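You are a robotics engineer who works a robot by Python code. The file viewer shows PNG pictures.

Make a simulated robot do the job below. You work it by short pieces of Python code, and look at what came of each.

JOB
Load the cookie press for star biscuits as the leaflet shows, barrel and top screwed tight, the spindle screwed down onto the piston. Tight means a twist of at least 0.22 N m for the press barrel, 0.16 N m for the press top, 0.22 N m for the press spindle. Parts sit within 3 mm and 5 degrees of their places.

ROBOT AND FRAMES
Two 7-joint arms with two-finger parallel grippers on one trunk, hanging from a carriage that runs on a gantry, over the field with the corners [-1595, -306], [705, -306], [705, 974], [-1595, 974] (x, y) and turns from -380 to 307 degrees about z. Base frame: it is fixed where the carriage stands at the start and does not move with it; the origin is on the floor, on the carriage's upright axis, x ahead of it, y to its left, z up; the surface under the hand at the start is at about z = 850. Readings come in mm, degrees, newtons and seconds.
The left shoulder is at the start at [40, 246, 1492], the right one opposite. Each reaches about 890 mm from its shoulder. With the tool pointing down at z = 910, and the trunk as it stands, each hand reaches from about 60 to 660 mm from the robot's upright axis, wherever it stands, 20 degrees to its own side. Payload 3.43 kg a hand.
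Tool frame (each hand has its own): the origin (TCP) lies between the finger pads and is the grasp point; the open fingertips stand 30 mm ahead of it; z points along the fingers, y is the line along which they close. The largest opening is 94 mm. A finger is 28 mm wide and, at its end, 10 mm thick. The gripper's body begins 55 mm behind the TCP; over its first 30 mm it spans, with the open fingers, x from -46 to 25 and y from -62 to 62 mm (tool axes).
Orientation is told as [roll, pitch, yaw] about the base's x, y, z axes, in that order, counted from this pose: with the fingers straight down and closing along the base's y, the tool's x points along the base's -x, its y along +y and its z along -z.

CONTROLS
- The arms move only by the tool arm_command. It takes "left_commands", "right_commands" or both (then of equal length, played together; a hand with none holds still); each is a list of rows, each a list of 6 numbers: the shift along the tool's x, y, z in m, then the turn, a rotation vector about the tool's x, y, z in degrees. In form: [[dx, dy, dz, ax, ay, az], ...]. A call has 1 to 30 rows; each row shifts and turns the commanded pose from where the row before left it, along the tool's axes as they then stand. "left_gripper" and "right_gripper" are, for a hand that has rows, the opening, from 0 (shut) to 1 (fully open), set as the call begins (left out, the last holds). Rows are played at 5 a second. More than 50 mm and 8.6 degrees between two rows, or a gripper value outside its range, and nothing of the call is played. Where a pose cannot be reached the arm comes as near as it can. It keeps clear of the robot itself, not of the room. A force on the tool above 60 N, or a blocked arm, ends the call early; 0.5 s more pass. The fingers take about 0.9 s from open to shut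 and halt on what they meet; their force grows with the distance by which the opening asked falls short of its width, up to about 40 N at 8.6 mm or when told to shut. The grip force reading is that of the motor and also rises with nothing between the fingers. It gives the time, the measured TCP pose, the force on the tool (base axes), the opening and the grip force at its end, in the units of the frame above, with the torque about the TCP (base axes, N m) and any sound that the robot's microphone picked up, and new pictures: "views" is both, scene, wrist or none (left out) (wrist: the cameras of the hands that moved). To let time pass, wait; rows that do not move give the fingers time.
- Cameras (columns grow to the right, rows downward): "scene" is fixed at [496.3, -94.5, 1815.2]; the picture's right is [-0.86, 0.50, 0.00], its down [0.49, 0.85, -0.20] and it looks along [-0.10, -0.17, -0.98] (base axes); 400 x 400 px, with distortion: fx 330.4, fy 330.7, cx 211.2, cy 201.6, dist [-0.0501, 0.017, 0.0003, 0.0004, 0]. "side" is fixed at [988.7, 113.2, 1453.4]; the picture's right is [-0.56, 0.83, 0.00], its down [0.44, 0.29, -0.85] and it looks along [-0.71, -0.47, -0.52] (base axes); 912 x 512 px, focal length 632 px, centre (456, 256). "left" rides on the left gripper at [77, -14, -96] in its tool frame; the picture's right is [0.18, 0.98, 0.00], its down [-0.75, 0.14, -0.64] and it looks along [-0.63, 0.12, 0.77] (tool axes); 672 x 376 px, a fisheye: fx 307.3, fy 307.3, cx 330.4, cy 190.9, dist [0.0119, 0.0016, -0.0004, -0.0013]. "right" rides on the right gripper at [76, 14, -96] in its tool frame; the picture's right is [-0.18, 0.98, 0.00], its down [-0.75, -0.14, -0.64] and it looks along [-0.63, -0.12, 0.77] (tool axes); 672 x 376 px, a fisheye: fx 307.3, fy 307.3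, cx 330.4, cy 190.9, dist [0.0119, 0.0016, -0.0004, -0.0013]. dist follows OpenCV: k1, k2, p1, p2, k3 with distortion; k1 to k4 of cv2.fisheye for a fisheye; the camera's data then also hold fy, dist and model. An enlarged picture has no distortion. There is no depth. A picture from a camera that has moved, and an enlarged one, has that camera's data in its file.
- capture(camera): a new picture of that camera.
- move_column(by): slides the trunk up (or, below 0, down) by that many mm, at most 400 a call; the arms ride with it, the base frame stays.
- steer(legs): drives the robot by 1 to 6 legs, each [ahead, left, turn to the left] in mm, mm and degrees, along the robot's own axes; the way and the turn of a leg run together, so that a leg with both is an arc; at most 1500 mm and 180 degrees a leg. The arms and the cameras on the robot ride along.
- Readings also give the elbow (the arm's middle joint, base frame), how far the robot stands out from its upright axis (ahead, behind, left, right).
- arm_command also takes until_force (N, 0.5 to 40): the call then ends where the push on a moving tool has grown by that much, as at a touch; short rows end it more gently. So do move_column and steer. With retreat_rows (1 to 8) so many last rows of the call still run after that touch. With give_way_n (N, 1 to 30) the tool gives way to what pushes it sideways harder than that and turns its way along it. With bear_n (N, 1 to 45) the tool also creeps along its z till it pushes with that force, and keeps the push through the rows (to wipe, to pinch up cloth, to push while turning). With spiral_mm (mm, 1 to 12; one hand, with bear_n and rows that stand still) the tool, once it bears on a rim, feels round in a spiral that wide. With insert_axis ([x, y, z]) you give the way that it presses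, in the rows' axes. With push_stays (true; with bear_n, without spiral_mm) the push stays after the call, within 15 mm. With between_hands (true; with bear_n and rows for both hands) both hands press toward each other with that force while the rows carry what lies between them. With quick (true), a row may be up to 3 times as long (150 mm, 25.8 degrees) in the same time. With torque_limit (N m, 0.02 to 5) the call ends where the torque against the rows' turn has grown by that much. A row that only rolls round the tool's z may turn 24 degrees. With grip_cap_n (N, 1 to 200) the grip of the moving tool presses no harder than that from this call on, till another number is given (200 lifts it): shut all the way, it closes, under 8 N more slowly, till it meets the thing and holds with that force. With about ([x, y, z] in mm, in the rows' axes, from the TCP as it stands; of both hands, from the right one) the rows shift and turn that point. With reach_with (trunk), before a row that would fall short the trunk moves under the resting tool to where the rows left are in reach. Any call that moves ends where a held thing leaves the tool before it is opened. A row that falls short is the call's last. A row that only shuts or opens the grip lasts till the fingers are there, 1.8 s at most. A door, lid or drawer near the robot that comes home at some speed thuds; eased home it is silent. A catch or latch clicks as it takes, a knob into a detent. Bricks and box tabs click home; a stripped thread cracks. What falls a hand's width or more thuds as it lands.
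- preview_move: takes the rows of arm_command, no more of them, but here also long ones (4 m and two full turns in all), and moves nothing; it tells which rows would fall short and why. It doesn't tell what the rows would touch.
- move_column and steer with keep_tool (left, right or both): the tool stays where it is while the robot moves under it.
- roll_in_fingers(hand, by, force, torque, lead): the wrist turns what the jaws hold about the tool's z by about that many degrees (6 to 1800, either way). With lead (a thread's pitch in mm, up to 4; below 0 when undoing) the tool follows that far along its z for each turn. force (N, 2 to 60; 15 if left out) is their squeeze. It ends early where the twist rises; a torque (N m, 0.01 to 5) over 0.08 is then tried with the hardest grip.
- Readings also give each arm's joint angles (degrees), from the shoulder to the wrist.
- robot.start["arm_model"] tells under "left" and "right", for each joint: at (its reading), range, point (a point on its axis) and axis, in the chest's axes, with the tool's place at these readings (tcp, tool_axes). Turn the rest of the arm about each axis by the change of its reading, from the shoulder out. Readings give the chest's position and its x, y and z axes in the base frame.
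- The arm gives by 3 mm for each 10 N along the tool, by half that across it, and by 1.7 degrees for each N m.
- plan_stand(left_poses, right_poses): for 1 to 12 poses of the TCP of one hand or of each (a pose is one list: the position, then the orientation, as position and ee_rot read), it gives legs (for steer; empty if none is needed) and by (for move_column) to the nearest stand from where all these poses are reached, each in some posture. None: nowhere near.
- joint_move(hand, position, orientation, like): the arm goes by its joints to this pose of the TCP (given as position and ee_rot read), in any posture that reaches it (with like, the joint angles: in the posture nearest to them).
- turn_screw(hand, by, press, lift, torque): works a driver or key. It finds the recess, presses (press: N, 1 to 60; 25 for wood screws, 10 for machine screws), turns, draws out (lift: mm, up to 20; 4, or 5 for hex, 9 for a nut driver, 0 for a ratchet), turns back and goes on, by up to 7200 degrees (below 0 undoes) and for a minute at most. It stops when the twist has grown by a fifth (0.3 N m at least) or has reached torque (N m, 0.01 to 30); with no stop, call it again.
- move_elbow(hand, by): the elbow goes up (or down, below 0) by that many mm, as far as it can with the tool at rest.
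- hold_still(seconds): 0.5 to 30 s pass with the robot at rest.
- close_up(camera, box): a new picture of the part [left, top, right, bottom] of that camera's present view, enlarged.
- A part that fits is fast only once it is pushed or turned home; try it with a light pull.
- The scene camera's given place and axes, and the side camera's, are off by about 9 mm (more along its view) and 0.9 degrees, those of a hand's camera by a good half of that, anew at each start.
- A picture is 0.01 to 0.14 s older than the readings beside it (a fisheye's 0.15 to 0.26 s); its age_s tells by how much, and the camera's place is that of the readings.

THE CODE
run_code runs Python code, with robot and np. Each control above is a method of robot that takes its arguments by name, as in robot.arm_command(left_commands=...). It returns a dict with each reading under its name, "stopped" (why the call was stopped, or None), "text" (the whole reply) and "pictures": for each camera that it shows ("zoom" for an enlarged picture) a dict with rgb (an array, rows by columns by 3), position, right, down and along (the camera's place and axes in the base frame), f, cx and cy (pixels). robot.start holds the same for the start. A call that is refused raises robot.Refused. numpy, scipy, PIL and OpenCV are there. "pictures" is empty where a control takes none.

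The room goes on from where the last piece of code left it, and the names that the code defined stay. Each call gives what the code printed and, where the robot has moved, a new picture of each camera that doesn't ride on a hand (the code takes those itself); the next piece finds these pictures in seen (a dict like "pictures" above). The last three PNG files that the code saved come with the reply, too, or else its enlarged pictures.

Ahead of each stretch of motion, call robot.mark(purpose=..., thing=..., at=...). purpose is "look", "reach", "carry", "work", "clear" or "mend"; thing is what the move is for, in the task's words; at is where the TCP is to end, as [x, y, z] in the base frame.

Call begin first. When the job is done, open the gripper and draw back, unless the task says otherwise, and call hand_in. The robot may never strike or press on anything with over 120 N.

Request:
begin()

```text
The code runs in /workdir/runs/start0.
time_s: 0.0
left_position: [516.7, -12.4, 1081.5]
left_ee_rot: [0.0, 0.0, 0.0]
left_ft_force: [0.2, -0.3, 0.0]
left_wrist_torque: [0.01, 0.0, 0.0]
left_width: 94.3
left_gripper_force: 0.1
left_joint angles: [25.8, -11.4, -30.8, 77.2, 15.2, -105.5, 17.8]
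left_elbow: [205.0, 161.8, 1207.3]
right_position: [365.5, -391.2, 1165.2]
right_ee_rot: [0.0, 0.1, 0.1]
right_ft_force: [0.0, -0.5, -0.2]
right_wrist_torque: [0.01, 0.01, 0.0]
right_width: 94.0
right_gripper_force: 0.0
right_joint angles: [-45.1, 118.0, 20.2, 122.4, -56.1, 2.2, 138.8]
right_elbow: [183.1, -539.0, 1589.2]
trunk travel left (down, up): [-725.0, 56.0]
robot x, y, heading: [3.7, 0.1, 0.1]
stands out: [564.0, 94.0, 314.0, 624.0]
chest position: [0.0, 0.8, 1491.4]
chest axes: [[1.0, 0.0, 0.0], [0.0, 1.0, 0.0], [0.0, 0.0, 1.0]]
at 0 s; pictures: scene, side
```

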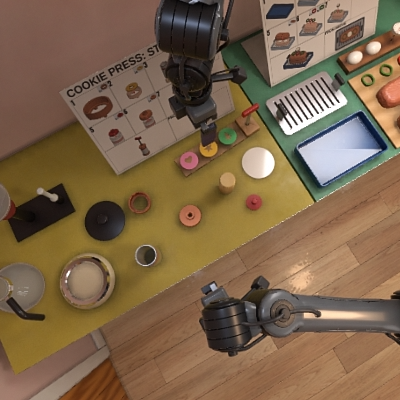

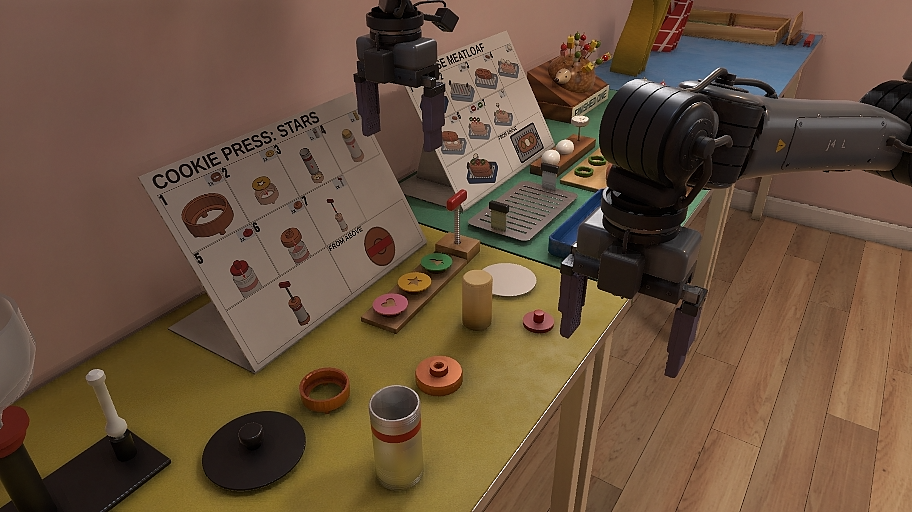

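```python
from PIL import Image
def save(p,name):
    Image.fromarray(np.array(p['rgb']).astype(np.uint8)).save(name)
r=robot.close_up(camera='side',box=[130,90,440,380]); print(r['text']); z1=r['pictures']['zoom']; print({k:(v if k!='rgb' else v.shape) for k,v in z1.items()})
r=robot.close_up(camera='side',box=[140,130,300,270]); z2=r['pictures']['zoom']
r=robot.close_up(camera='side',box=[260,90,420,230]); z3=r['pictures']['zoom']
print(robot.start.keys()); print(robot.start['arm_model'])
```

```text
1.77 times; it has an f, cx and cy of its own
{'position': array([ 988.7,  113.2, 1453.4]), 'right': array([-0.555 ,  0.8319,  0.    ]), 'down': array([ 0.4356,  0.2906, -0.8519]), 'along': array([-0.7087, -0.4728, -0.5237]), 'f': 1115.9, 'cx': 757.9, 'cy': 293.1, 'age_s': 0.085, 'rgb': (512, 912, 3)}
dict_keys(['stopped', 'text', 'time_s', 'left_position', 'left_ee_rot', 'left_ft_force', 'left_wrist_torque', 'left_width', 'left_gripper_force', 'left_joint angles', 'left_elbow', 'right_position', 'right_ee_rot', 'right_ft_force', 'right_wrist_torque', 'right_width', 'right_gripper_force', 'right_joint angles', 'right_elbow', 'trunk travel left (down, up)', 'robot x, y, heading', 'stands out', 'chest position', 'chest axes', 'pictures', 'arm_model'])
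{'left': {'at': [25.82, -11.41, -30.8, 77.24, 15.16, -105.55, 17.8], 'range': [[-66.0, 170.0], [-23.0, 147.0], [-147.0, 147.0], [2.0, 144.0], [-84.0, 84.0], [-115.0, 115.0], [-172.0, 172.0]], 'point': [[40.0, 173.2, 0.0], [40.0, 246.2, 0.0], [83.4, 226.1, -89.7], [207.4, 163.5, -284.4], [443.4, 10.0, -241.2], [515.1, -13.0, -220.3], [515.1, -13.0, -275.3]], 'axis': [[0.0, -1.0, 0.0], [0.9002, 0.0, 0.4355], [-0.4269, 0.1978, 0.8824], [-0.5349, -0.842, -0.0701], [-0.2553, 0.082, 0.9634], [-0.3057, -0.9521, 0.0001], [-0.0001, 0.0001, 1.0]], 'slides': [False, False, False, False, False, False, False], 'tcp': [515.1, -13.0, -410.3], 'tool_axes': [[-1.0, 0.0, -0.0001], [0.0, 1.0, -0.0001], [0.0001, -0.0001, -1.0]]}, 'right': {'at': [-45.07, 118.0, 20.2, 122.4, -56.14, 2.25, 138.79], 'range': [[-66.0, 170.0], [-23.0, 147.0], [-147.0, 147.0], [2.0, 144.0], [-84.0, 84.0], [-115.0, 115.0], [-172.0, 172.0]], 'point': [[40.0, -173.2, 0.0], [40.0, -246.2, 0.0], [73.8, -335.9, 33.7], [180.1, -540.3, 98.3], [363.1, -388.2, -58.1], [365.5, -390.2, -136.2], [365.4, -390.2, -191.2]], 'axis': [[0.0, -1.0, 0.0], [-0.7063, 0.0, 0.708], [0.3323, -0.883, 0.3315], [0.3428, 0.4406, 0.8297], [0.7514, -0.6587, 0.0393], [0.6592, 0.752, -0.0001], [0.0, -0.0001, -1.0]], 'slides': [False, False, False, False, False, False, False], 'tcp': [365.4, -390.3, -326.2], 'tool_axes': [[-1.0, 0.0005, 0.0], [0.0005, 1.0, -0.0001], [0.0, -0.0001, -1.0]]}}
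at 0 s; pictures: 002_zoom.png, 003_zoom.png, 004_zoom.png
```

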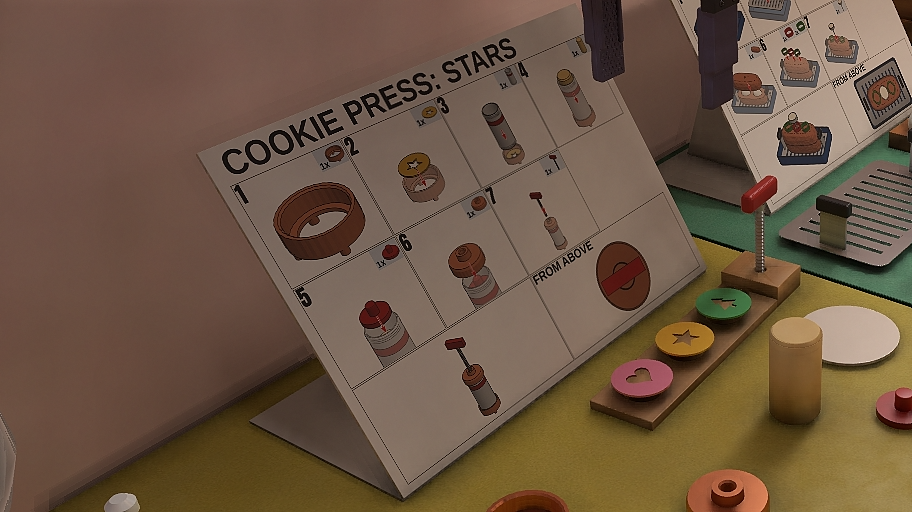

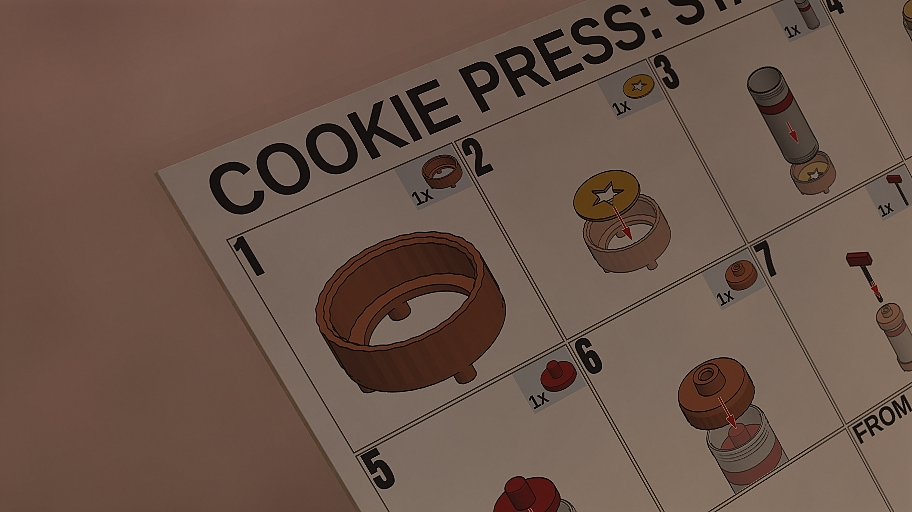

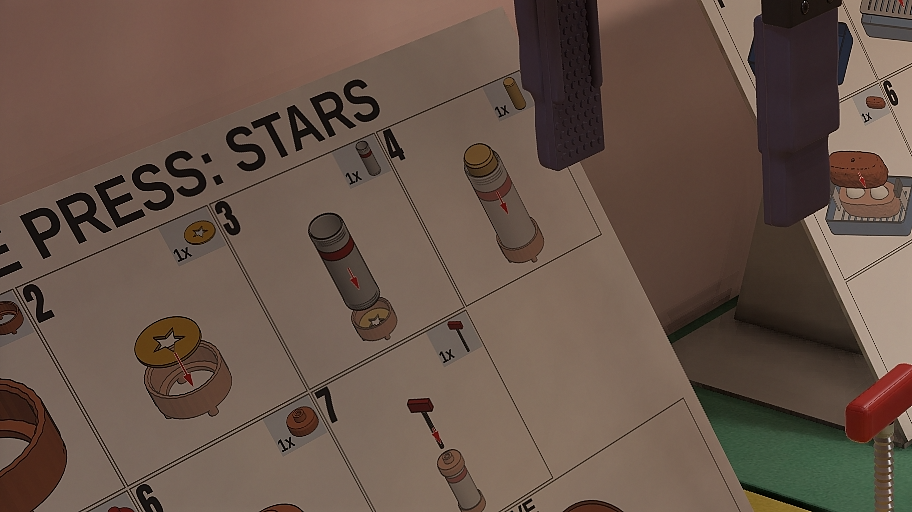

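```python
r=robot.close_up(camera='side',box=[200,220,352,330]); z4=r['pictures']['zoom']
r=robot.close_up(camera='side',box=[290,340,470,500]); z5=r['pictures']['zoom']
r=robot.close_up(camera='side',box=[350,180,570,345]); z6=r['pictures']['zoom']
```

```text
at 0 s; pictures: 005_zoom.png, 006_zoom.png, 007_zoom.png
```

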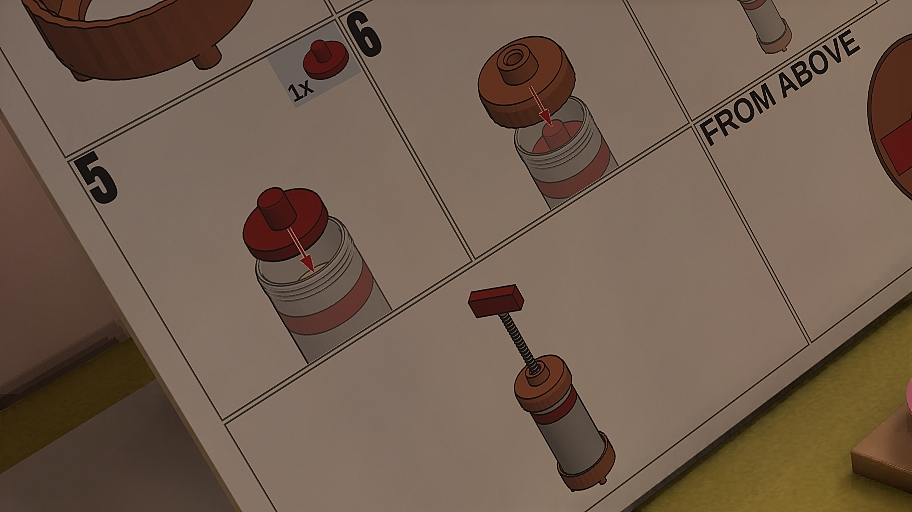

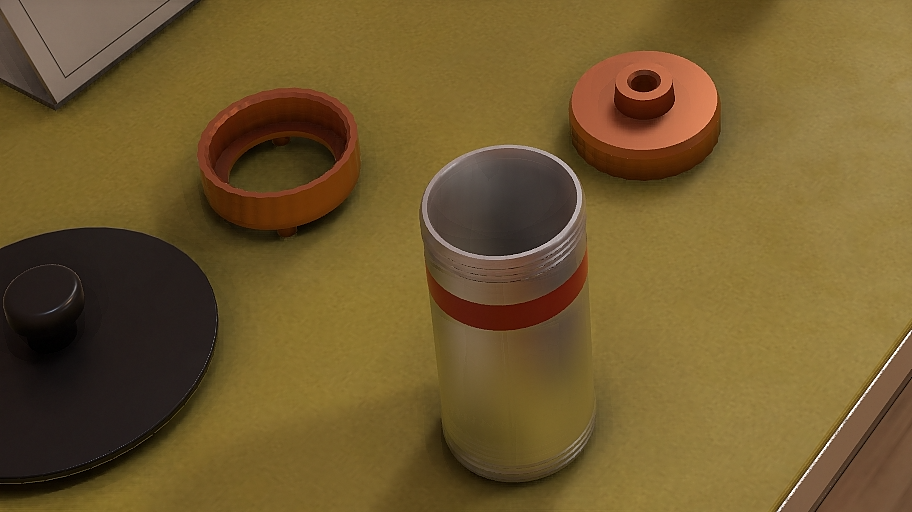

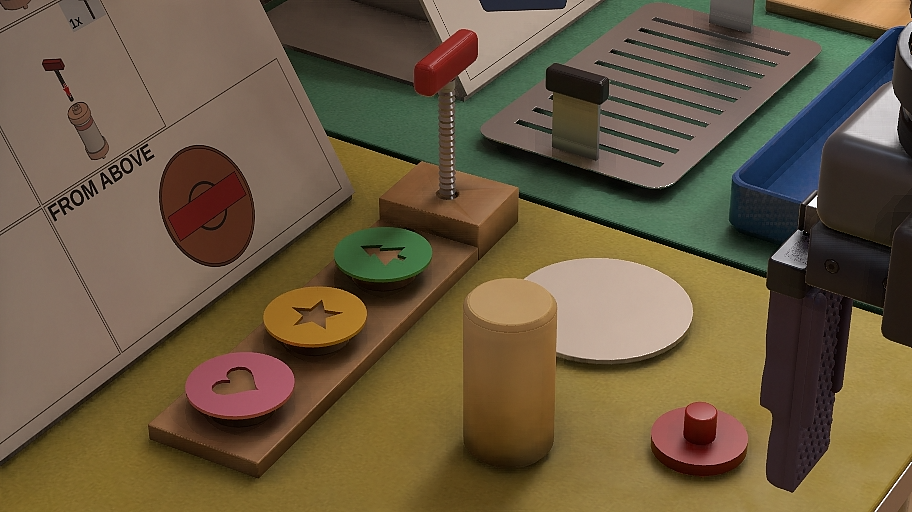

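```python
r=robot.close_up(camera='scene',box=[110,90,290,280]); s1=r['pictures']['zoom']; print({k:(v if k!='rgb' else v.shape) for k,v in s1.items()})
r=robot.close_up(camera='scene',box=[115,180,215,280]); s2=r['pictures']['zoom']
r=robot.close_up(camera='scene',box=[170,95,285,220]); s3=r['pictures']['zoom']
```

```text
{'position': array([ 496.3,  -94.5, 1815.2]), 'right': array([-0.8649,  0.502 ,  0.    ]), 'down': array([ 0.492 ,  0.8477, -0.1985]), 'along': array([-0.0996, -0.1717, -0.9801]), 'f': 689.8, 'cx': 223.8, 'cy': 235.2, 'age_s': 0.074, 'rgb': (400, 400, 3)}
at 0 s; pictures: 008_zoom.png, 009_zoom.png, 010_zoom.png
```

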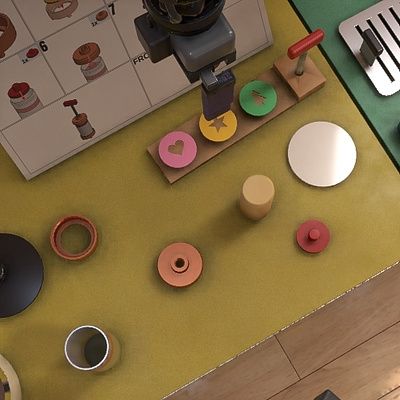

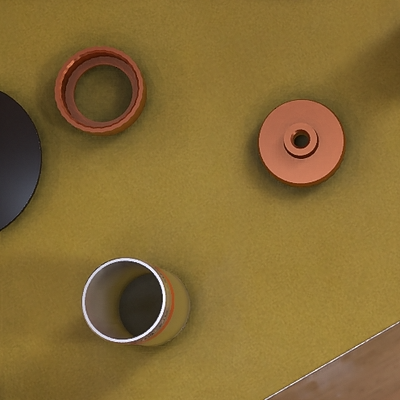

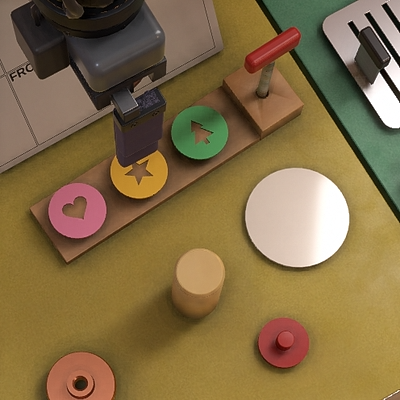

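```python
import cv2
def ray(p,u,v):
    f=p['f']; fy=p.get('fy',f)
    x=(u-p['cx'])/f; y=(v-p['cy'])/fy
    if 'dist' in p and p['dist'] is not None:
        K=np.array([[f,0,p['cx']],[0,fy,p['cy']],[0,0,1.]])
        pt=np.array([[[u,v]]],float)
        if 'fish' in str(p.get('model','')):
            x,y=cv2.fisheye.undistortPoints(pt,K,np.array(p['dist'],float))[0,0]
        else:
            x,y=cv2.undistortPoints(pt,K,np.array(p['dist'],float))[0,0]
    d=np.array(p['along'])+x*np.array(p['right'])+y*np.array(p['down'])
    return np.array(p['position'],float),d/np.linalg.norm(d)
def onz(p,u,v,z):
    o,d=ray(p,u,v); return o+d*(z-o[2])/d[2]
def tri(*obs):
    A=np.zeros((3,3));b=np.zeros(3);R=[]
    for p,u,v in obs:
        o,d=ray(p,u,v);M=np.eye(3)-np.outer(d,d);A+=M;b+=M@o;R.append((o,M))
    X=np.linalg.solve(A,b)
    return X.round(1),[round(float(np.linalg.norm(M@(X-o))),1) for o,M in R]
def proj(p,X):
    X=np.atleast_2d(np.array(X,float))-np.array(p['position'])
    c=np.stack([X@np.array(p['right']),X@np.array(p['down']),X@np.array(p['along'])],1)
    f=p['f']; fy=p.get('fy',f)
    K=np.array([[f,0,p['cx']],[0,fy,p['cy']],[0,0,1.]])
    if 'dist' in p and p['dist'] is not None:
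        if 'fish' in str(p.get('model','')):
            return cv2.fisheye.projectPoints(c[None],np.zeros(3),np.zeros(3),K,np.array(p['dist'],float))[0][0]
        return cv2.projectPoints(c,np.zeros(3),np.zeros(3),K,np.array(p['dist'],float))[0][:,0]
    return np.stack([c[:,0]/c[:,2]*f+p['cx'],c[:,1]/c[:,2]*fy+p['cy']],1)
np.set_printoptions(suppress=True,precision=2,linewidth=160)
print('ring top',tri((z5,279,143),(s2,99,90)))
print('barrel top',tri((z5,503,201),(s2,124.5,300)))
print('top boss',tri((z5,644,80),(s2,301,139)))
print('piston knob',tri((z6,701,410),(s3,285,339)))
print('dough top',tri((z6,510,302),(s3,200,271)))
print('white',tri((z6,607,308),(s3,297,216)))
print('heart',tri((z6,240,384),(s3,77,210)))
print('star',tri((z6,315,315),(s3,139,172)))
print('tree',tri((z6,383,253),(s3,200,132)))
print('handle',tri((z6,446,52),(s3,273,47)))
print('hole',tri((z6,447,195),(s3,263,93)))
for k,p in robot.start['pictures'].items(): print(k,{a:b for a,b in p.items() if a!='rgb'})
```

```text
ring top (array([ 581.8, -357.9,  891.9]), [1.2, 1.2])
barrel top (array([ 622.9, -206.1,  977.3]), [1.4, 1.4])
top boss (array([ 474.5, -254.4,  896.6]), [2.3, 2.3])
piston knob (array([ 296.9, -198.3,  896.1]), [2.8, 2.8])
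dough top (array([ 340.8, -278.7,  952. ]), [2.9, 2.9])
white (array([ 221.1, -293.3,  877.1]), [1.4, 1.4])
heart (array([ 397.9, -397.3,  892. ]), [2.2, 2.2])
star (array([ 330.8, -401. ,  893.3]), [3.1, 3.1])
tree (array([ 261.7, -407. ,  892.7]), [3.4, 3.4])
handle (array([ 191. , -412.8,  982. ]), [3.9, 3.9])
hole (array([ 190.9, -411.6,  892.6]), [4.3, 4.3])
scene {'position': array([ 496.3,  -94.5, 1815.2]), 'right': array([-0.86,  0.5 ,  0.  ]), 'down': array([ 0.49,  0.85, -0.2 ]), 'along': array([-0.1 , -0.17, -0.98]), 'f': 330.4, 'cx': 211.2, 'cy': 201.6, 'fy': 330.7, 'dist': array([-0.05,  0.02,  0.  ,  0.  ,  0.  ]), 'model': 'radial', 'age_s': 0.074}
right {'position': array([ 288.9, -376.5, 1260.4]), 'right': array([ 0.19,  0.98, -0.  ]), 'down': array([ 0.75, -0.14,  0.64]), 'along': array([ 0.63, -0.12, -0.77]), 'f': 307.3, 'cx': 330.4, 'cy': 190.9, 'fy': 307.3, 'dist': array([ 0.01,  0.  , -0.  , -0.  ]), 'model': 'fisheye', 'age_s': 0.245}
left {'position': array([ 438.5,  -27.9, 1178.2]), 'right': array([-0.18,  0.98,  0.  ]), 'down': array([0.75, 0.14, 0.64]), 'along': array([ 0.63,  0.12, -0.77]), 'f': 307.3, 'cx': 330.4, 'cy': 190.9, 'fy': 307.3, 'dist': array([ 0.01,  0.  , -0.  , -0.  ]), 'model': 'fisheye', 'age_s': 0.206}
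side {'position': array([ 988.7,  113.2, 1453.4]), 'right': array([-0.56,  0.83,  0.  ]), 'down': array([ 0.44,  0.29, -0.85]), 'along': array([-0.71, -0.47, -0.52]), 'f': 632.1, 'cx': 456.0, 'cy': 256.0, 'age_s': 0.085}
at 0 s; pictures: none, as the robot has not moved
```

```python
L0=robot.capture(camera='left')['pictures']['left']; R0=robot.capture(camera='right')['pictures']['right']
save(L0,'L0.png'); save(R0,'R0.png')
```

```text
at 0 s; pictures: L0.png, R0.png
```

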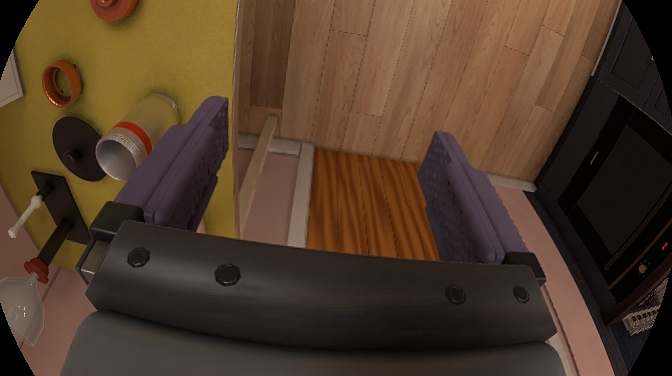

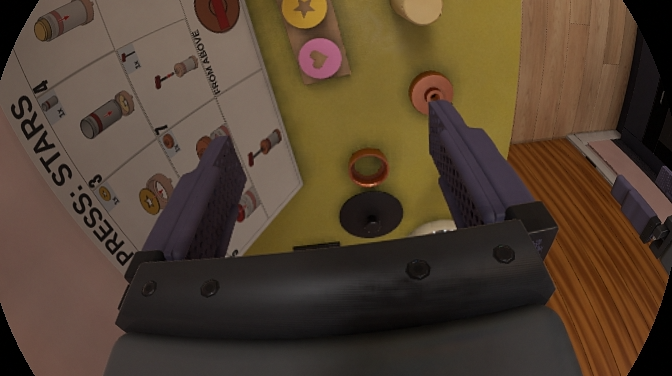

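```python
Lz=robot.close_up(camera='left',box=[20,0,200,190])['pictures']['zoom']
Rz=robot.close_up(camera='right',box=[270,0,470,120])['pictures']['zoom']
Rz2=robot.close_up(camera='right',box=[310,130,430,200])['pictures']['zoom']
```

```text
at 0 s; pictures: 013_zoom.png, 014_zoom.png, 015_zoom.png
```

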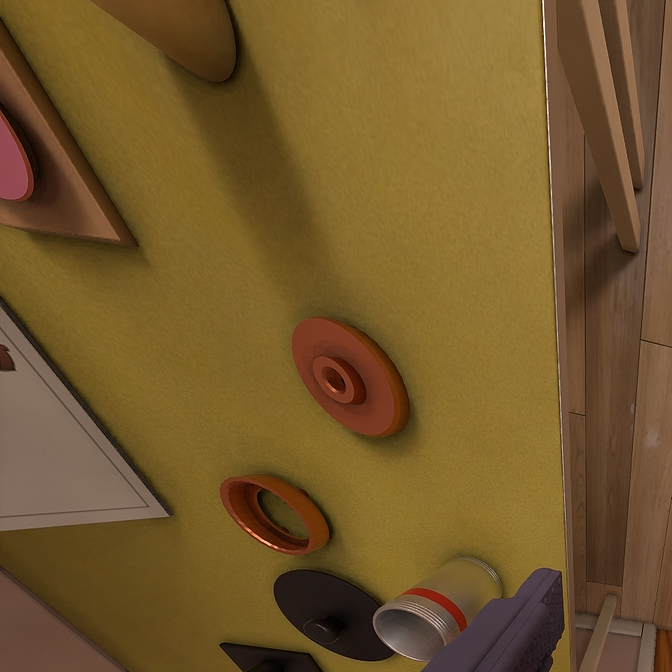

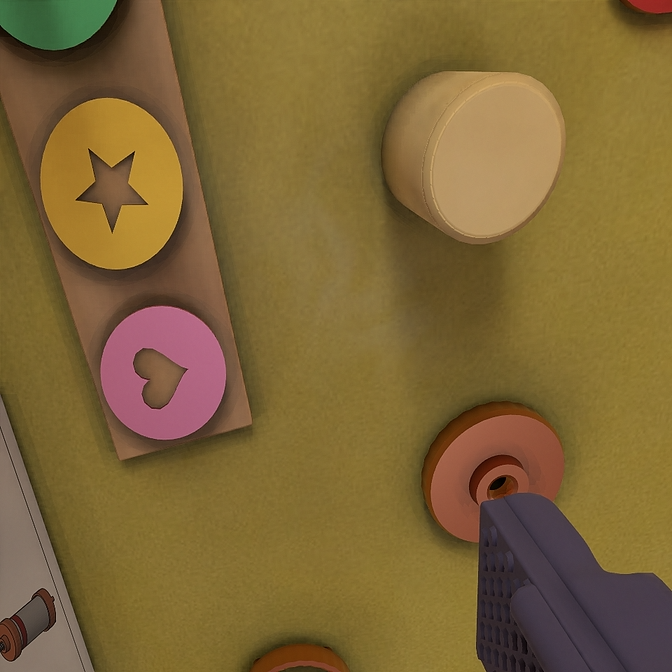

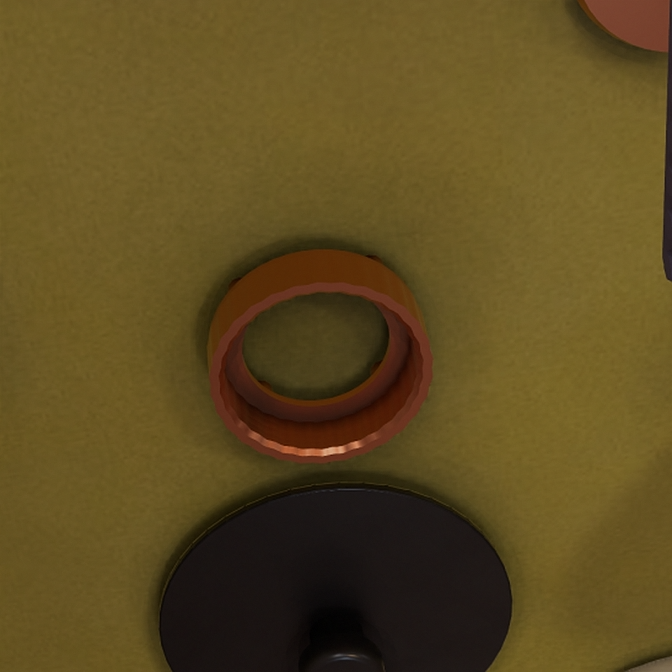

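```python
print('ring',tri((Lz,265,515),(Rz2,321,372)))
print('top',tri((Lz,334,381),(Rz,500,486)))
print('ring',tri((z5,279,143),(s2,99,90),(Lz,265,515),(Rz2,321,372)))
print('star',tri((z6,315,315),(Rz,111,185)))
print('heart',tri((z6,240,384),(Rz,163,373)))
print('dough',tri((z6,510,302),(Rz,496,157)))
print('barrel',tri((z5,503,201),(Lz,411,633)),tri((s2,124.5,300),(Lz,411,633)))
print({k:(v if k!='rgb' else v.shape) for k,v in Lz.items()})
print({k:(v if k!='rgb' else v.shape) for k,v in Rz.items()})
```

```text
ring (array([ 575.2, -369.3,  875.1]), [0.3, 0.3])
top (array([ 466.5, -265.2,  875.7]), [0.6, 0.6])
ring (array([ 576.3, -366.4,  878. ]), [4.1, 8.2, 2.5, 3.8])
star (array([ 319.2, -413.7,  882.8]), [0.3, 0.3])
heart (array([ 387.4, -408.7,  881.5]), [0.5, 0.5])
dough (array([ 329.1, -289.6,  942. ]), [0.4, 0.4])
barrel (array([ 614.1, -213.5,  963.2]), [2.9, 2.9]) (array([ 621.2, -210.9,  957.8]), [5.2, 5.2])
{'position': array([ 438.5,  -27.9, 1178.2]), 'right': array([-0.18,  0.98,  0.  ]), 'down': array([0.75, 0.14, 0.64]), 'along': array([ 0.63,  0.12, -0.77]), 'f': 313.8, 'cx': 672.8, 'cy': 672.8, 'age_s': 0.206, 'rgb': (672, 672, 3)}
{'position': array([ 288.9, -376.5, 1260.4]), 'right': array([ 0.19,  0.98, -0.  ]), 'down': array([ 0.75, -0.14,  0.64]), 'along': array([ 0.63, -0.12, -0.77]), 'f': 846.4, 'cx': 193.1, 'cy': 763.0, 'age_s': 0.245, 'rgb': (672, 672, 3)}
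at 0 s; pictures: none, as the robot has not moved
```

```python
def cu(cam,box):
    return robot.close_up(camera=cam,box=[int(b) for b in box])['pictures']['zoom']
def cuc(cam,u,v,w,h=None):
    W,H={'side':(912,512),'scene':(400,400),'left':(672,376),'right':(672,376)}[cam]
    h=h or w
    l=min(max(u-w/2,0),W-w); t=min(max(v-h/2,0),H-h)
    return cu(cam,[l,t,l+w,t+h])
Z={}
Z['side_ring']=cuc('side',325,390,152,85)
Z['side_barrel']=cuc('side',397,440,200,112)
Z['side_top']=cuc('side',440,375,152,85)
Z['side_pis']=cuc('side',510,300,152,85)
Z['side_disc']=cuc('side',415,285,152,85)
Z['side_spin']=cuc('side',458,225,152,85)
Z['sc_ring']=cuc('scene',140,203,67)
Z['sc_barrel']=cuc('scene',146,256,67)
Z['sc_top']=cuc('scene',190,215,67)
Z['sc_pis']=cuc('scene',243,190,67)
Z['sc_disc']=cuc('scene',208,148,67)
Z['sc_spin']=cuc('scene',248,120,67)
for k in ['side_ring','side_disc','side_spin']: save(Z[k],k+'.png')
```

```text
at 0 s; pictures: side_ring.png, side_disc.png, side_spin.png
```

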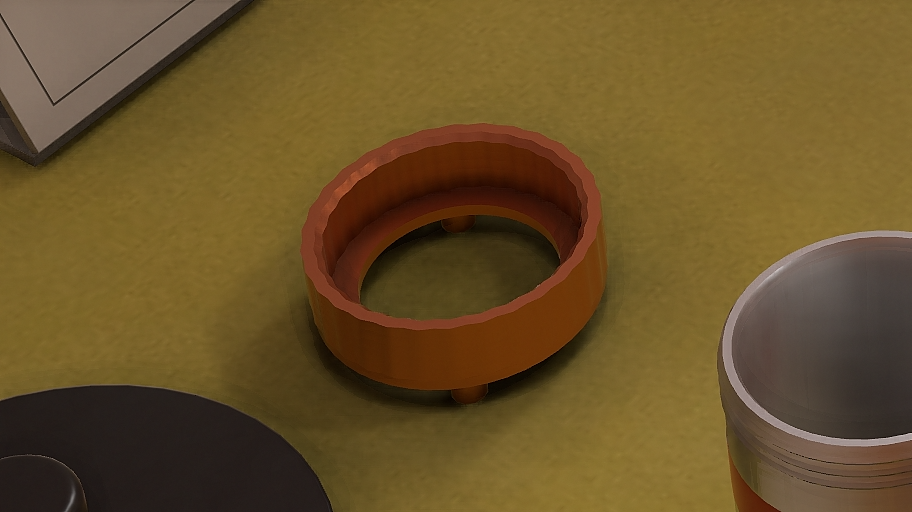

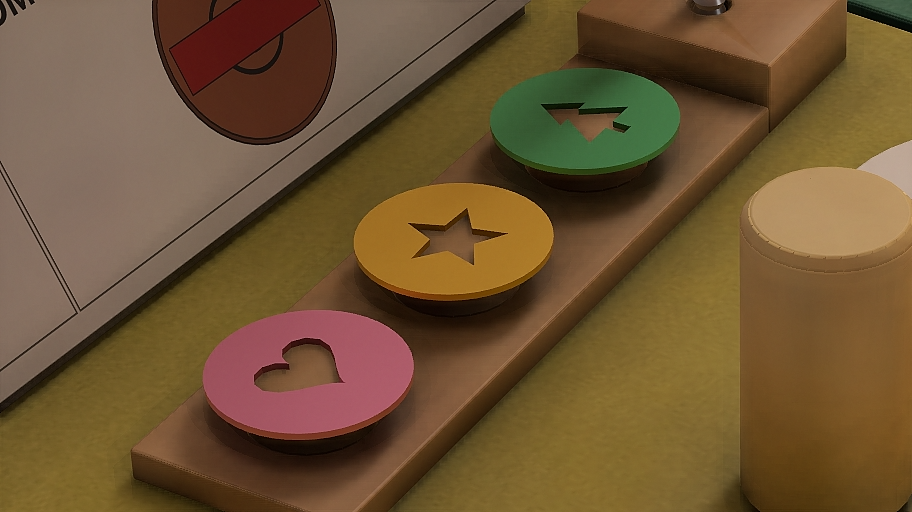

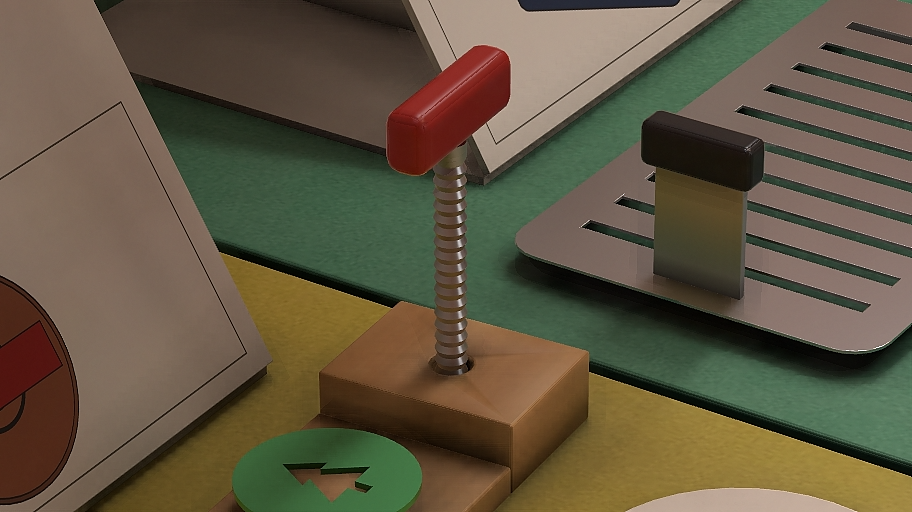

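```python
from scipy.optimize import least_squares
from scipy.ndimage import map_coordinates, gaussian_filter
from scipy.spatial.transform import Rotation as Rot
def circ(c,r,n=120,a0=0,a1=360):
    t=np.radians(np.linspace(a0,a1,n,endpoint=False))
    return np.array(c)+r*np.stack([np.cos(t),np.sin(t),0*t],1)
def backz(p,uv,z):
    uv=np.array(uv,float)
    x=(uv[:,0]-p['cx'])/p['f'];y=(uv[:,1]-p['cy'])/p.get('fy',p['f'])
    d=np.array(p['along'])+x[:,None]*np.array(p['right'])+y[:,None]*np.array(p['down'])
    o=np.array(p['position'])
    return o+d*((z-o[2])/d[:,2])[:,None]
def edges(p,c,r,w=6,n=120,a0=0,a1=360,sig=1.0,mask=None):
    im=gaussian_filter(np.array(p['rgb']).astype(float),(sig,sig,0))
    P=proj(p,circ(c,r,n,a0,a1)); P2=proj(p,circ(c,r,n,a0+.1,a1+.1))
    T=P2-P;T/=np.linalg.norm(T,axis=1)[:,None];N=np.stack([T[:,1],-T[:,0]],1)
    s=np.arange(-w,w+.01,.25);out=[]
    H,W=im.shape[:2]
    for q,nn in zip(P,N):
        pts=q+s[:,None]*nn
        if pts.min()<1 or pts[:,0].max()>W-2 or pts[:,1].max()>H-2: continue
        if mask is not None and not mask(q): continue
        v=np.stack([map_coordinates(im[...,k],[pts[:,1],pts[:,0]],order=1) for k in range(3)],1)
        g=np.linalg.norm(np.gradient(v,axis=0),axis=1); g=gaussian_filter(g,1.5)
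        i=g.argmax()
        if 0<i<len(s)-1 and g[i]>0.35: out.append(pts[i])
    return np.array(out)
def fitc(p,c,r,ws=(8,4,2.5),fixr=False,**kw):
    c=np.array(c,float)
    for w in ws:
        E=edges(p,c,r,w,**kw); X=backz(p,E,c[2])
        f=lambda q:np.linalg.norm(X[:,:2]-q[:2],axis=1)-(r if fixr else q[2])
        q=least_squares(f,[c[0],c[1],r],loss='cauchy',f_scale=.25).x
        c[:2]=q[:2]; r=r if fixr else q[2]
    res=f(q); keep=abs(res)<max(.35,2.5*np.median(abs(res)))
    return c,r,E[keep],float(np.median(abs(res)))
def overlay(p,circles,pts=None,scale=1):
    im=np.ascontiguousarray(np.array(p['rgb']).astype(np.uint8))
    if scale!=1: im=cv2.resize(im,None,fx=scale,fy=scale,interpolation=cv2.INTER_CUBIC)
    for c,r in circles:
        for q in proj(p,circ(c,r,72)):
            cv2.circle(im,(int(round((q[0]+.5)*scale-.5)),int(round((q[1]+.5)*scale-.5))),1,(0,255,255),-1)
    if pts is not None:
        for q in pts: cv2.circle(im,(int(round((q[0]+.5)*scale-.5)),int(round((q[1]+.5)*scale-.5))),1,(0,255,0),-1)
    return im
def tile(ims,cols,size=400):
    o=[]
    for im in ims:
        h,w=im.shape[:2];s=size/max(h,w);im=cv2.resize(im,None,fx=s,fy=s,interpolation=cv2.INTER_AREA if s<1 else cv2.INTER_CUBIC)
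        t=np.zeros((size,size,3),np.uint8);t[:im.shape[0],:im.shape[1]]=im[:size,:size];o.append(t)
    while len(o)%cols:o.append(np.zeros((size,size,3),np.uint8))
    return np.vstack([np.hstack(o[i:i+cols]) for i in range(0,len(o),cols)])
def crop(im,q,m):
    x0=int(max(q[0]-m,0));y0=int(max(q[1]-m,0));return im[y0:int(q[1]+m),x0:int(q[0]+m)]
Z['side_pis']=cuc('side',525,305,152,85)
init={ # name: (z, r, [(cam,pic,u,v)])
'ring':(876,30.5,[('side',z5,279,143),('scene',s2,99,90),('left',Lz,265,515),('right',Rz2,321,372)]),
'barrel':(961,26,[('side',z5,503,201),('scene',s2,124.5,300),('left',Lz,411,633)]),
'top':(868,30,[('side',z5,645,101),('scene',s2,301,141),('left',Lz,345,378),('right',Rz,498,480)]),
'piston':(857,22.5,[('side',z6,700,436),('scene',s3,284,342)]),
'star':(872,25.5,[('side',z6,315,315),('scene',s3,139,172),('right',Rz,111,185)]),
'heart':(872,25.5,[('side',z6,240,384),('scene',s3,77,210),('right',Rz,163,373)]),
'tree':(872,25.5,[('side',z6,383,253),('scene',s3,200,132)]),
'white':(853,48,[('side',z6,607,308),('scene',s3,297,216)]),
}
OBS=[];ims=[]
for nm,(z,r,L) in init.items():
    for cam,p,u,v in L:
        c=onz(p,u,v,z); c,rr,E,m=fitc(p,c,r,ws=(6,3,2))
        print(nm,cam,c,round(rr,2),len(E),round(m,2)); OBS.append((nm,cam,p,E))
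        q=proj(p,c)[0]; m=np.abs(proj(p,circ(c,rr))-q).max()*1.25
        im=overlay(p,[],E,3); ims.append(crop(im,q*3,m*3))
Image.fromarray(tile(ims,6,260)).save('o.png')
```

```text
ring side [ 571.52 -374.44  876.  ] 31.02 71 0.19
ring scene [ 584.04 -361.96  876.  ] 30.72 89 0.3
ring left [ 575.34 -368.57  876.  ] 29.6 74 0.45
ring right [ 573.52 -369.31  876.  ] 29.46 63 0.19
barrel side [ 610.69 -219.09  961.  ] 25.25 109 0.09
barrel scene [ 625.07 -207.63  961.  ] 24.96 120 0.06
barrel left [ 617.81 -213.96  961.  ] 25.84 82 0.26
top side [ 458.39 -268.86  868.  ] 31.09 120 0.12
top scene [ 473.55 -256.04  868.  ] 30.81 120 0.05
top left [ 466.43 -263.8   868.  ] 30.76 120 0.04
top right [ 466.84 -264.72  868.  ] 30.71 98 0.03
piston side [ 268.47 -214.25  857.  ] 24.02 108 0.13
piston scene [ 289.98 -198.39  857.  ] 23.59 119 0.04
star side [ 306.15 -424.5   872.  ] 27.48 115 0.15
star scene [ 325.08 -406.61  872.  ] 27.17 88 0.04
star right [ 320.83 -414.6   872.  ] 27.09 120 0.01
heart side [ 376.92 -418.69  872.  ] 27.47 118 0.13
heart scene [ 394.74 -401.93  872.  ] 27.17 120 0.04
heart right [ 390.5  -409.34  872.  ] 27.16 120 0.03
tree side [ 235.25 -430.39  872.  ] 27.45 116 0.16
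tree scene [ 255.53 -411.38  872.  ] 27.12 118 0.05
white side [ 189.93 -315.47  853.  ] 50.63 89 0.19
white scene [ 213.93 -296.69  853.  ] 49.7 120 0.03
at 0 s; pictures: o.png
```

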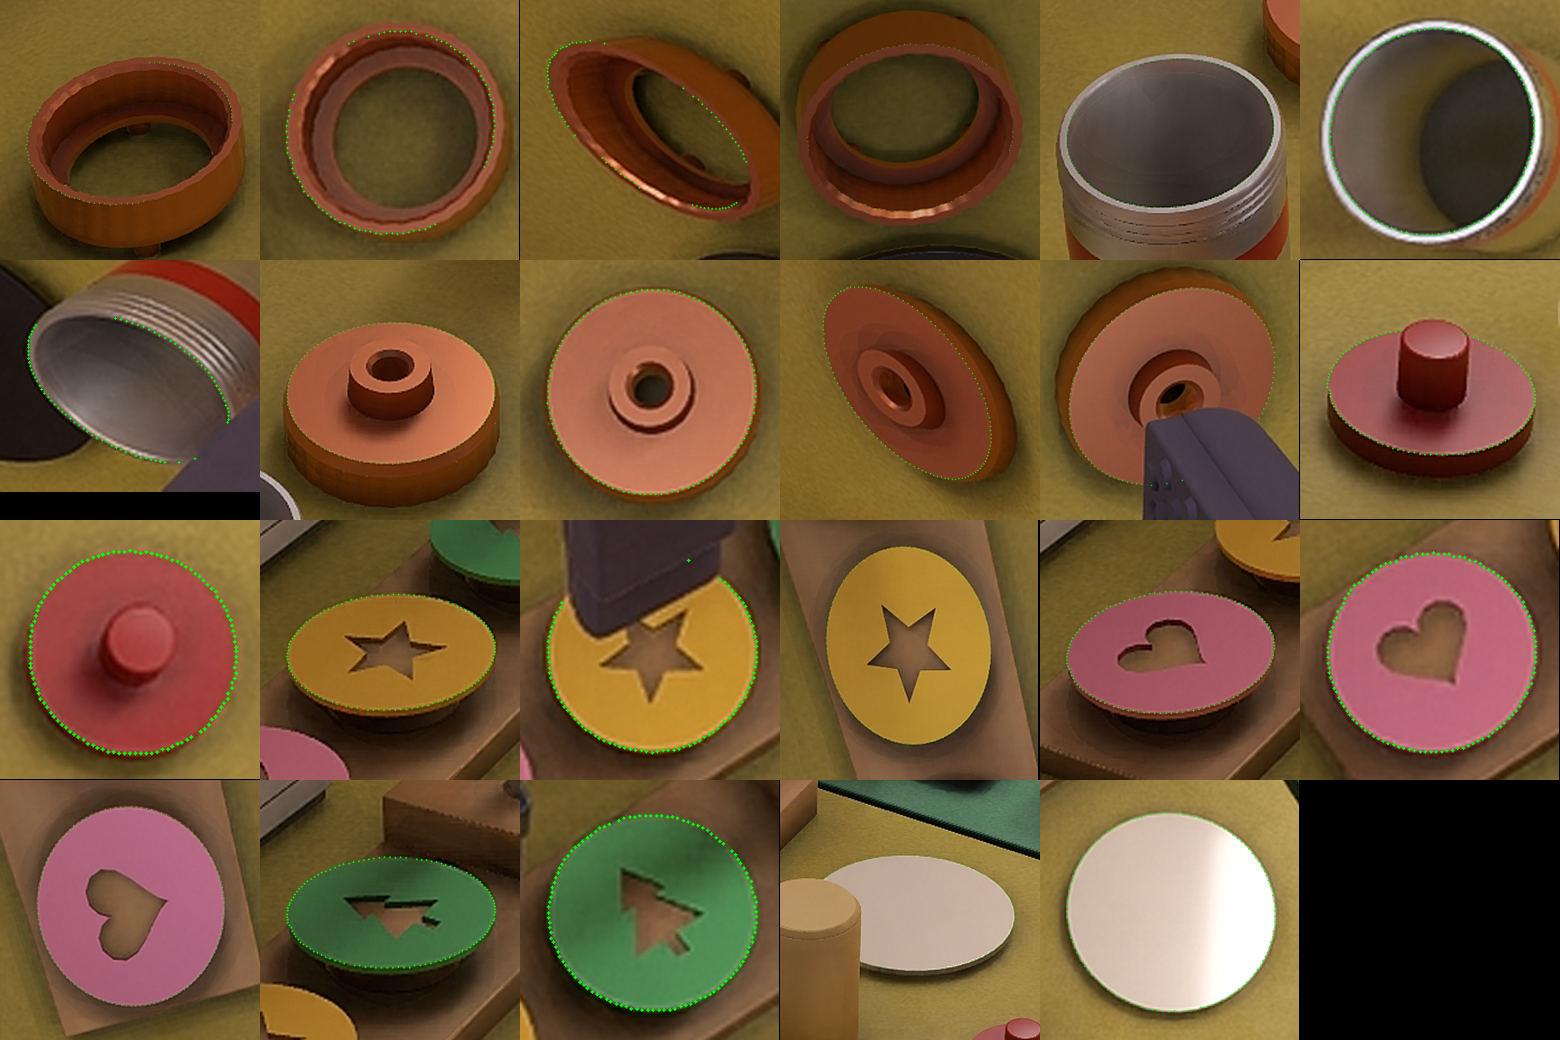

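```python
G1=cu('side',[330,0,500,170]); G2=cu('side',[540,190,730,390]); G3=cu('right',[180,80,500,260])
```

```text
at 0 s; pictures: 029_zoom.png, 030_zoom.png, 031_zoom.png
```

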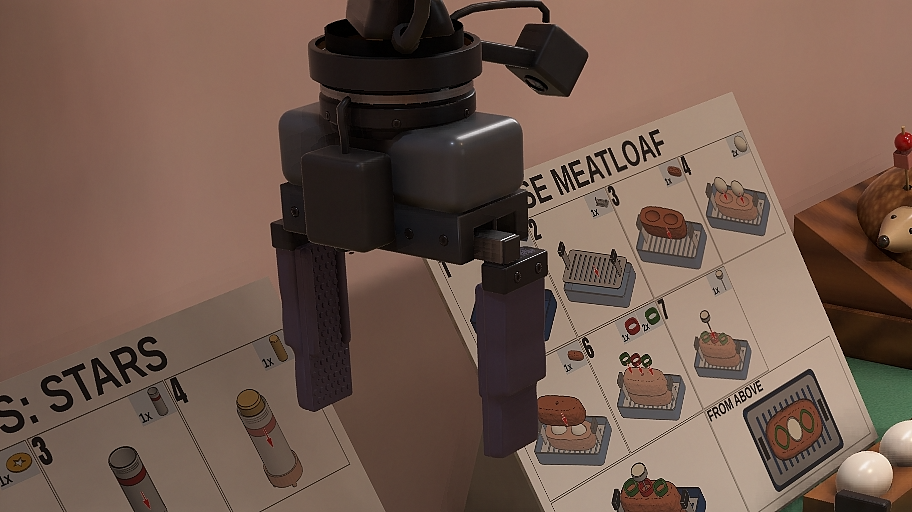

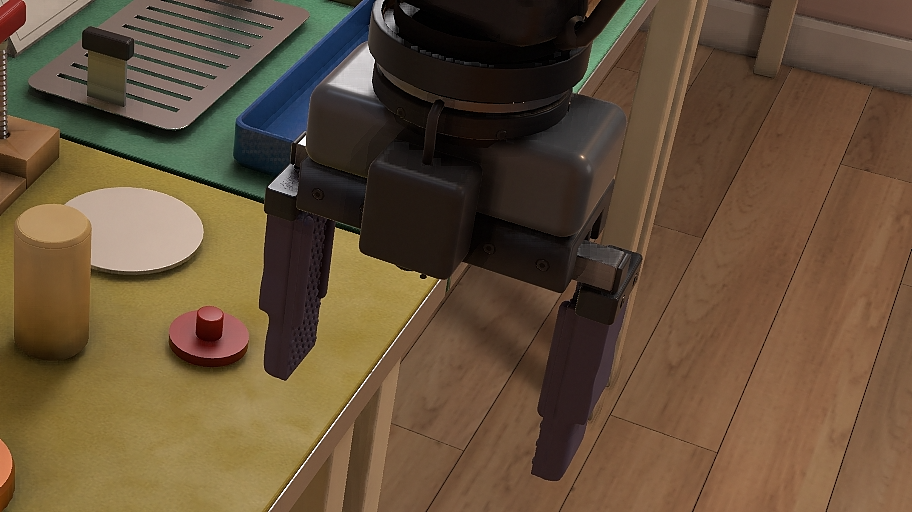

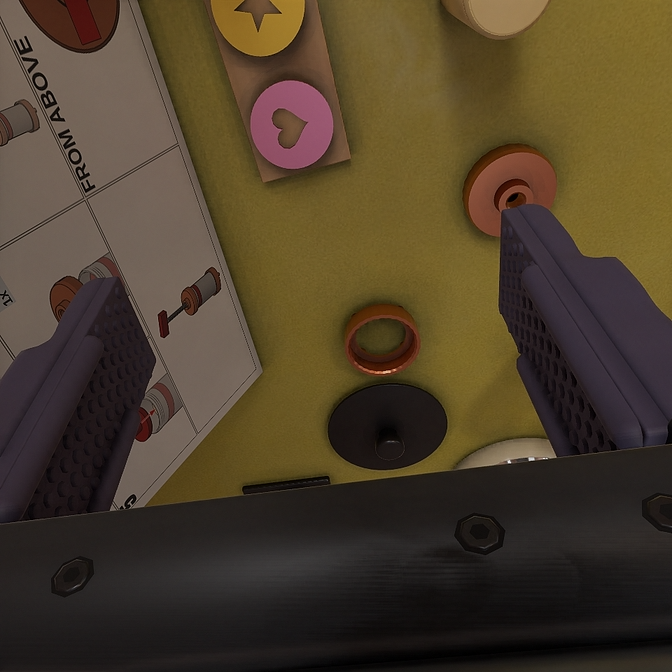

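```python
R0m=np.diag([-1.,1,-1])
def Rof(rpy): return Rot.from_euler('xyz',rpy,degrees=True).as_matrix()@R0m
def rpyof(R): return Rot.from_matrix(R@R0m.T).as_euler('xyz',degrees=True)
CAL={k:np.zeros(6) for k in ['side','scene','left','right']}
def corr(p,cam,cal=None):
    c=CAL[cam] if cal is None else cal
    R=np.stack([p['right'],p['down'],p['along']],1).astype(float)
    U,_,Vt=np.linalg.svd(R);R=U@Vt
    q=dict(p);q['position']=np.array(p['position'])+R@c[:3]
    R2=R@Rot.from_rotvec(np.radians(c[3:])).as_matrix()
    q['right'],q['down'],q['along']=R2.T
    return q
good=[o for o in OBS if not(o[0]=='ring' or (o[0]=='barrel' and o[1]=='left'))]
CIR={'barrel':[617,-213,961,25],'top':[466,-264,868,30.7],'piston':[282,-206,857,23.7],'star':[320,-414,872,27.1],'heart':[390,-409,872,27.1],'tree':[250,-419,872,27.1],'white':[208,-304,853,50]}
PTS={};POBS=[]  # name->[xyz]; (name,cam,pic,u,v,sigma_px)
FIX=[] # (cam,pic,X,u,v,sigma)
def bundle(obs,pri=None,verbose=True):
    cams=list(CAL);names=sorted({o[0] for o in obs});pn=sorted({o[0] for o in POBS})
    x0=np.concatenate([CAL[c] for c in cams]+[np.array(CIR[n],float) for n in names]+[np.array(PTS[n],float) for n in pn])
    def un(x):
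        C={c:x[6*i:6*i+6] for i,c in enumerate(cams)};k=6*len(cams)
        K={n:x[k+4*i:k+4*i+4] for i,n in enumerate(names)};k+=4*len(names)
        P={n:x[k+3*i:k+3*i+3] for i,n in enumerate(pn)}
        return C,K,P
    def f(x,parts=False):
        C,K,P=un(x);r=[];lab=[]
        for nm,cam,p,E in obs:
            q=corr(p,cam,C[cam]);X=backz(q,E,K[nm][2])
            e=np.linalg.norm(X[:,:2]-K[nm][:2],axis=1)-K[nm][3]
            r.append(e/0.25/np.sqrt(len(e)/4));lab.append((nm,cam,float(np.sqrt(np.mean(e**2)))))
        for nm,cam,p,u,v,s in POBS:
            e=proj(corr(p,cam,C[cam]),P[nm])[0]-[u,v];r.append(e/s);lab.append((nm,cam,e.round(1)))
        for cam,p,X,u,v,s in FIX:
            e=proj(corr(p,cam,C[cam]),X)[0]-[u,v];r.append(e/s);lab.append(('fix',cam,e.round(1)))
        for c in cams:
            s=np.array([5,5,8,.55,.55,.55])*(1 if c in('side','scene') else .55);r.append(C[c]/s)
        if pri: r.append(np.array(pri(K,P)))
        return lab if parts else np.concatenate(r)
    S=least_squares(f,x0,loss='soft_l1',f_scale=2)
    sd=np.sqrt(np.diag(np.linalg.pinv(S.jac.T@S.jac)))
    C,K,P=un(S.x);Cs,Ks,Ps=un(sd)
    for c in cams: CAL[c]=C[c].copy()
    for n in names: CIR[n]=K[n].copy()
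    for n in pn: PTS[n]=P[n].copy()
    if verbose:
        for c in cams: print(c,C[c],Cs[c])
        for n in names: print(n,K[n],Ks[n])
        for n in pn: print(n,P[n],Ps[n])
        print([(a,b,np.round(c,2)) for a,b,c in f(S.x,True)])
def pri(K,P): return [(K['star'][2]-K['heart'][2])/.1,(K['star'][2]-K['tree'][2])/.1,(K['white'][2]-853)/5]
bundle(good,pri)
def tips(rd,h,w=None):
    R=Rof(rd[h+'_ee_rot']);P=np.array(rd[h+'_position']);w=(w or rd[h+'_width'])/2
    return np.array([P+R@[sx*14,sy*(w+t),30] for sx in(1,-1) for sy in(1,-1) for t in (0,10)])
st=robot.start
ims=[]
for g,cam,h in[(G1,'side','right'),(G2,'side','left'),(G3,'right','right')]:
    pts=proj(corr(g,cam),tips(st,h)); print(pts.round(0).tolist())
    im=overlay(g,[],pts,3)
    for sl in ([0,1,4,5],[2,3,6,7]): ims.append(crop(im,pts[sl].mean(0)*3,240))
Image.fromarray(tile(ims,3,480)).save('o.png')
```

```text
side [ 0.32  5.65 -1.07 -0.14 -0.01  0.42] [3.08 2.87 4.76 0.1  0.19 0.17]
scene [ 0.53 -3.8   2.87  0.37  0.05 -0.27] [3.56 3.93 4.51 0.23 0.22 0.22]
left [ 0.37 -0.01  1.01  0.02 -0.01 -0.02] [2.18 2.17 2.87 0.27 0.28 0.27]
right [-0.12  0.33 -1.58  0.06 -0.05  0.02] [2.37 2.16 2.79 0.26 0.22 0.23]
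barrel [ 618.6  -214.28  960.3    24.96] [2.66 2.08 2.84 0.18]
heart [ 389.15 -409.48  873.93   27.12] [2.56 2.56 3.17 0.19]
piston [ 283.61 -207.    858.33   23.6 ] [2.66 2.2  3.26 0.18]
star [ 319.63 -414.61  873.92   27.09] [2.66 2.63 3.17 0.19]
top [ 467.04 -264.11  866.42   30.86] [2.46 2.14 3.19 0.2 ]
tree [ 250.13 -419.83  873.91   27.07] [2.85 2.73 3.17 0.2 ]
white [ 208.44 -305.19  856.27   49.63] [2.94 2.46 3.25 0.34]
[('barrel', 'side', np.float64(0.08)), ('barrel', 'scene', np.float64(0.08)), ('top', 'side', np.float64(0.08)), ('top', 'scene', np.float64(0.1)), ('top', 'left', np.float64(0.13)), ('top', 'right', np.float64(0.09)), ('piston', 'side', np.float64(0.11)), ('piston', 'scene', np.float64(0.12)), ('star', 'side', np.float64(0.12)), ('star', 'scene', np.float64(0.14)), ('star', 'right', np.float64(0.05)), ('heart', 'side', np.float64(0.1)), ('heart', 'scene', np.float64(0.12)), ('heart', 'right', np.float64(0.07)), ('tree', 'side', np.float64(0.13)), ('tree', 'scene', np.float64(0.14)), ('white', 'side', np.float64(0.14)), ('white', 'scene', np.float64(0.11))]
[[516.0, 436.0], [534.0, 441.0], [349.0, 395.0], [332.0, 391.0], [478.0, 457.0], [497.0, 462.0], [310.0, 414.0], [293.0, 409.0]]
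[[557.0, 440.0], [584.0, 450.0], [318.0, 352.0], [295.0, 344.0], [533.0, 484.0], [561.0, 495.0], [288.0, 391.0], [264.0, 382.0]]
[[495.0, 223.0], [538.0, 216.0], [123.0, 288.0], [87.0, 294.0], [493.0, 320.0], [531.0, 314.0], [162.0, 371.0], [129.0, 376.0]]
at 0 s; pictures: o.png
```

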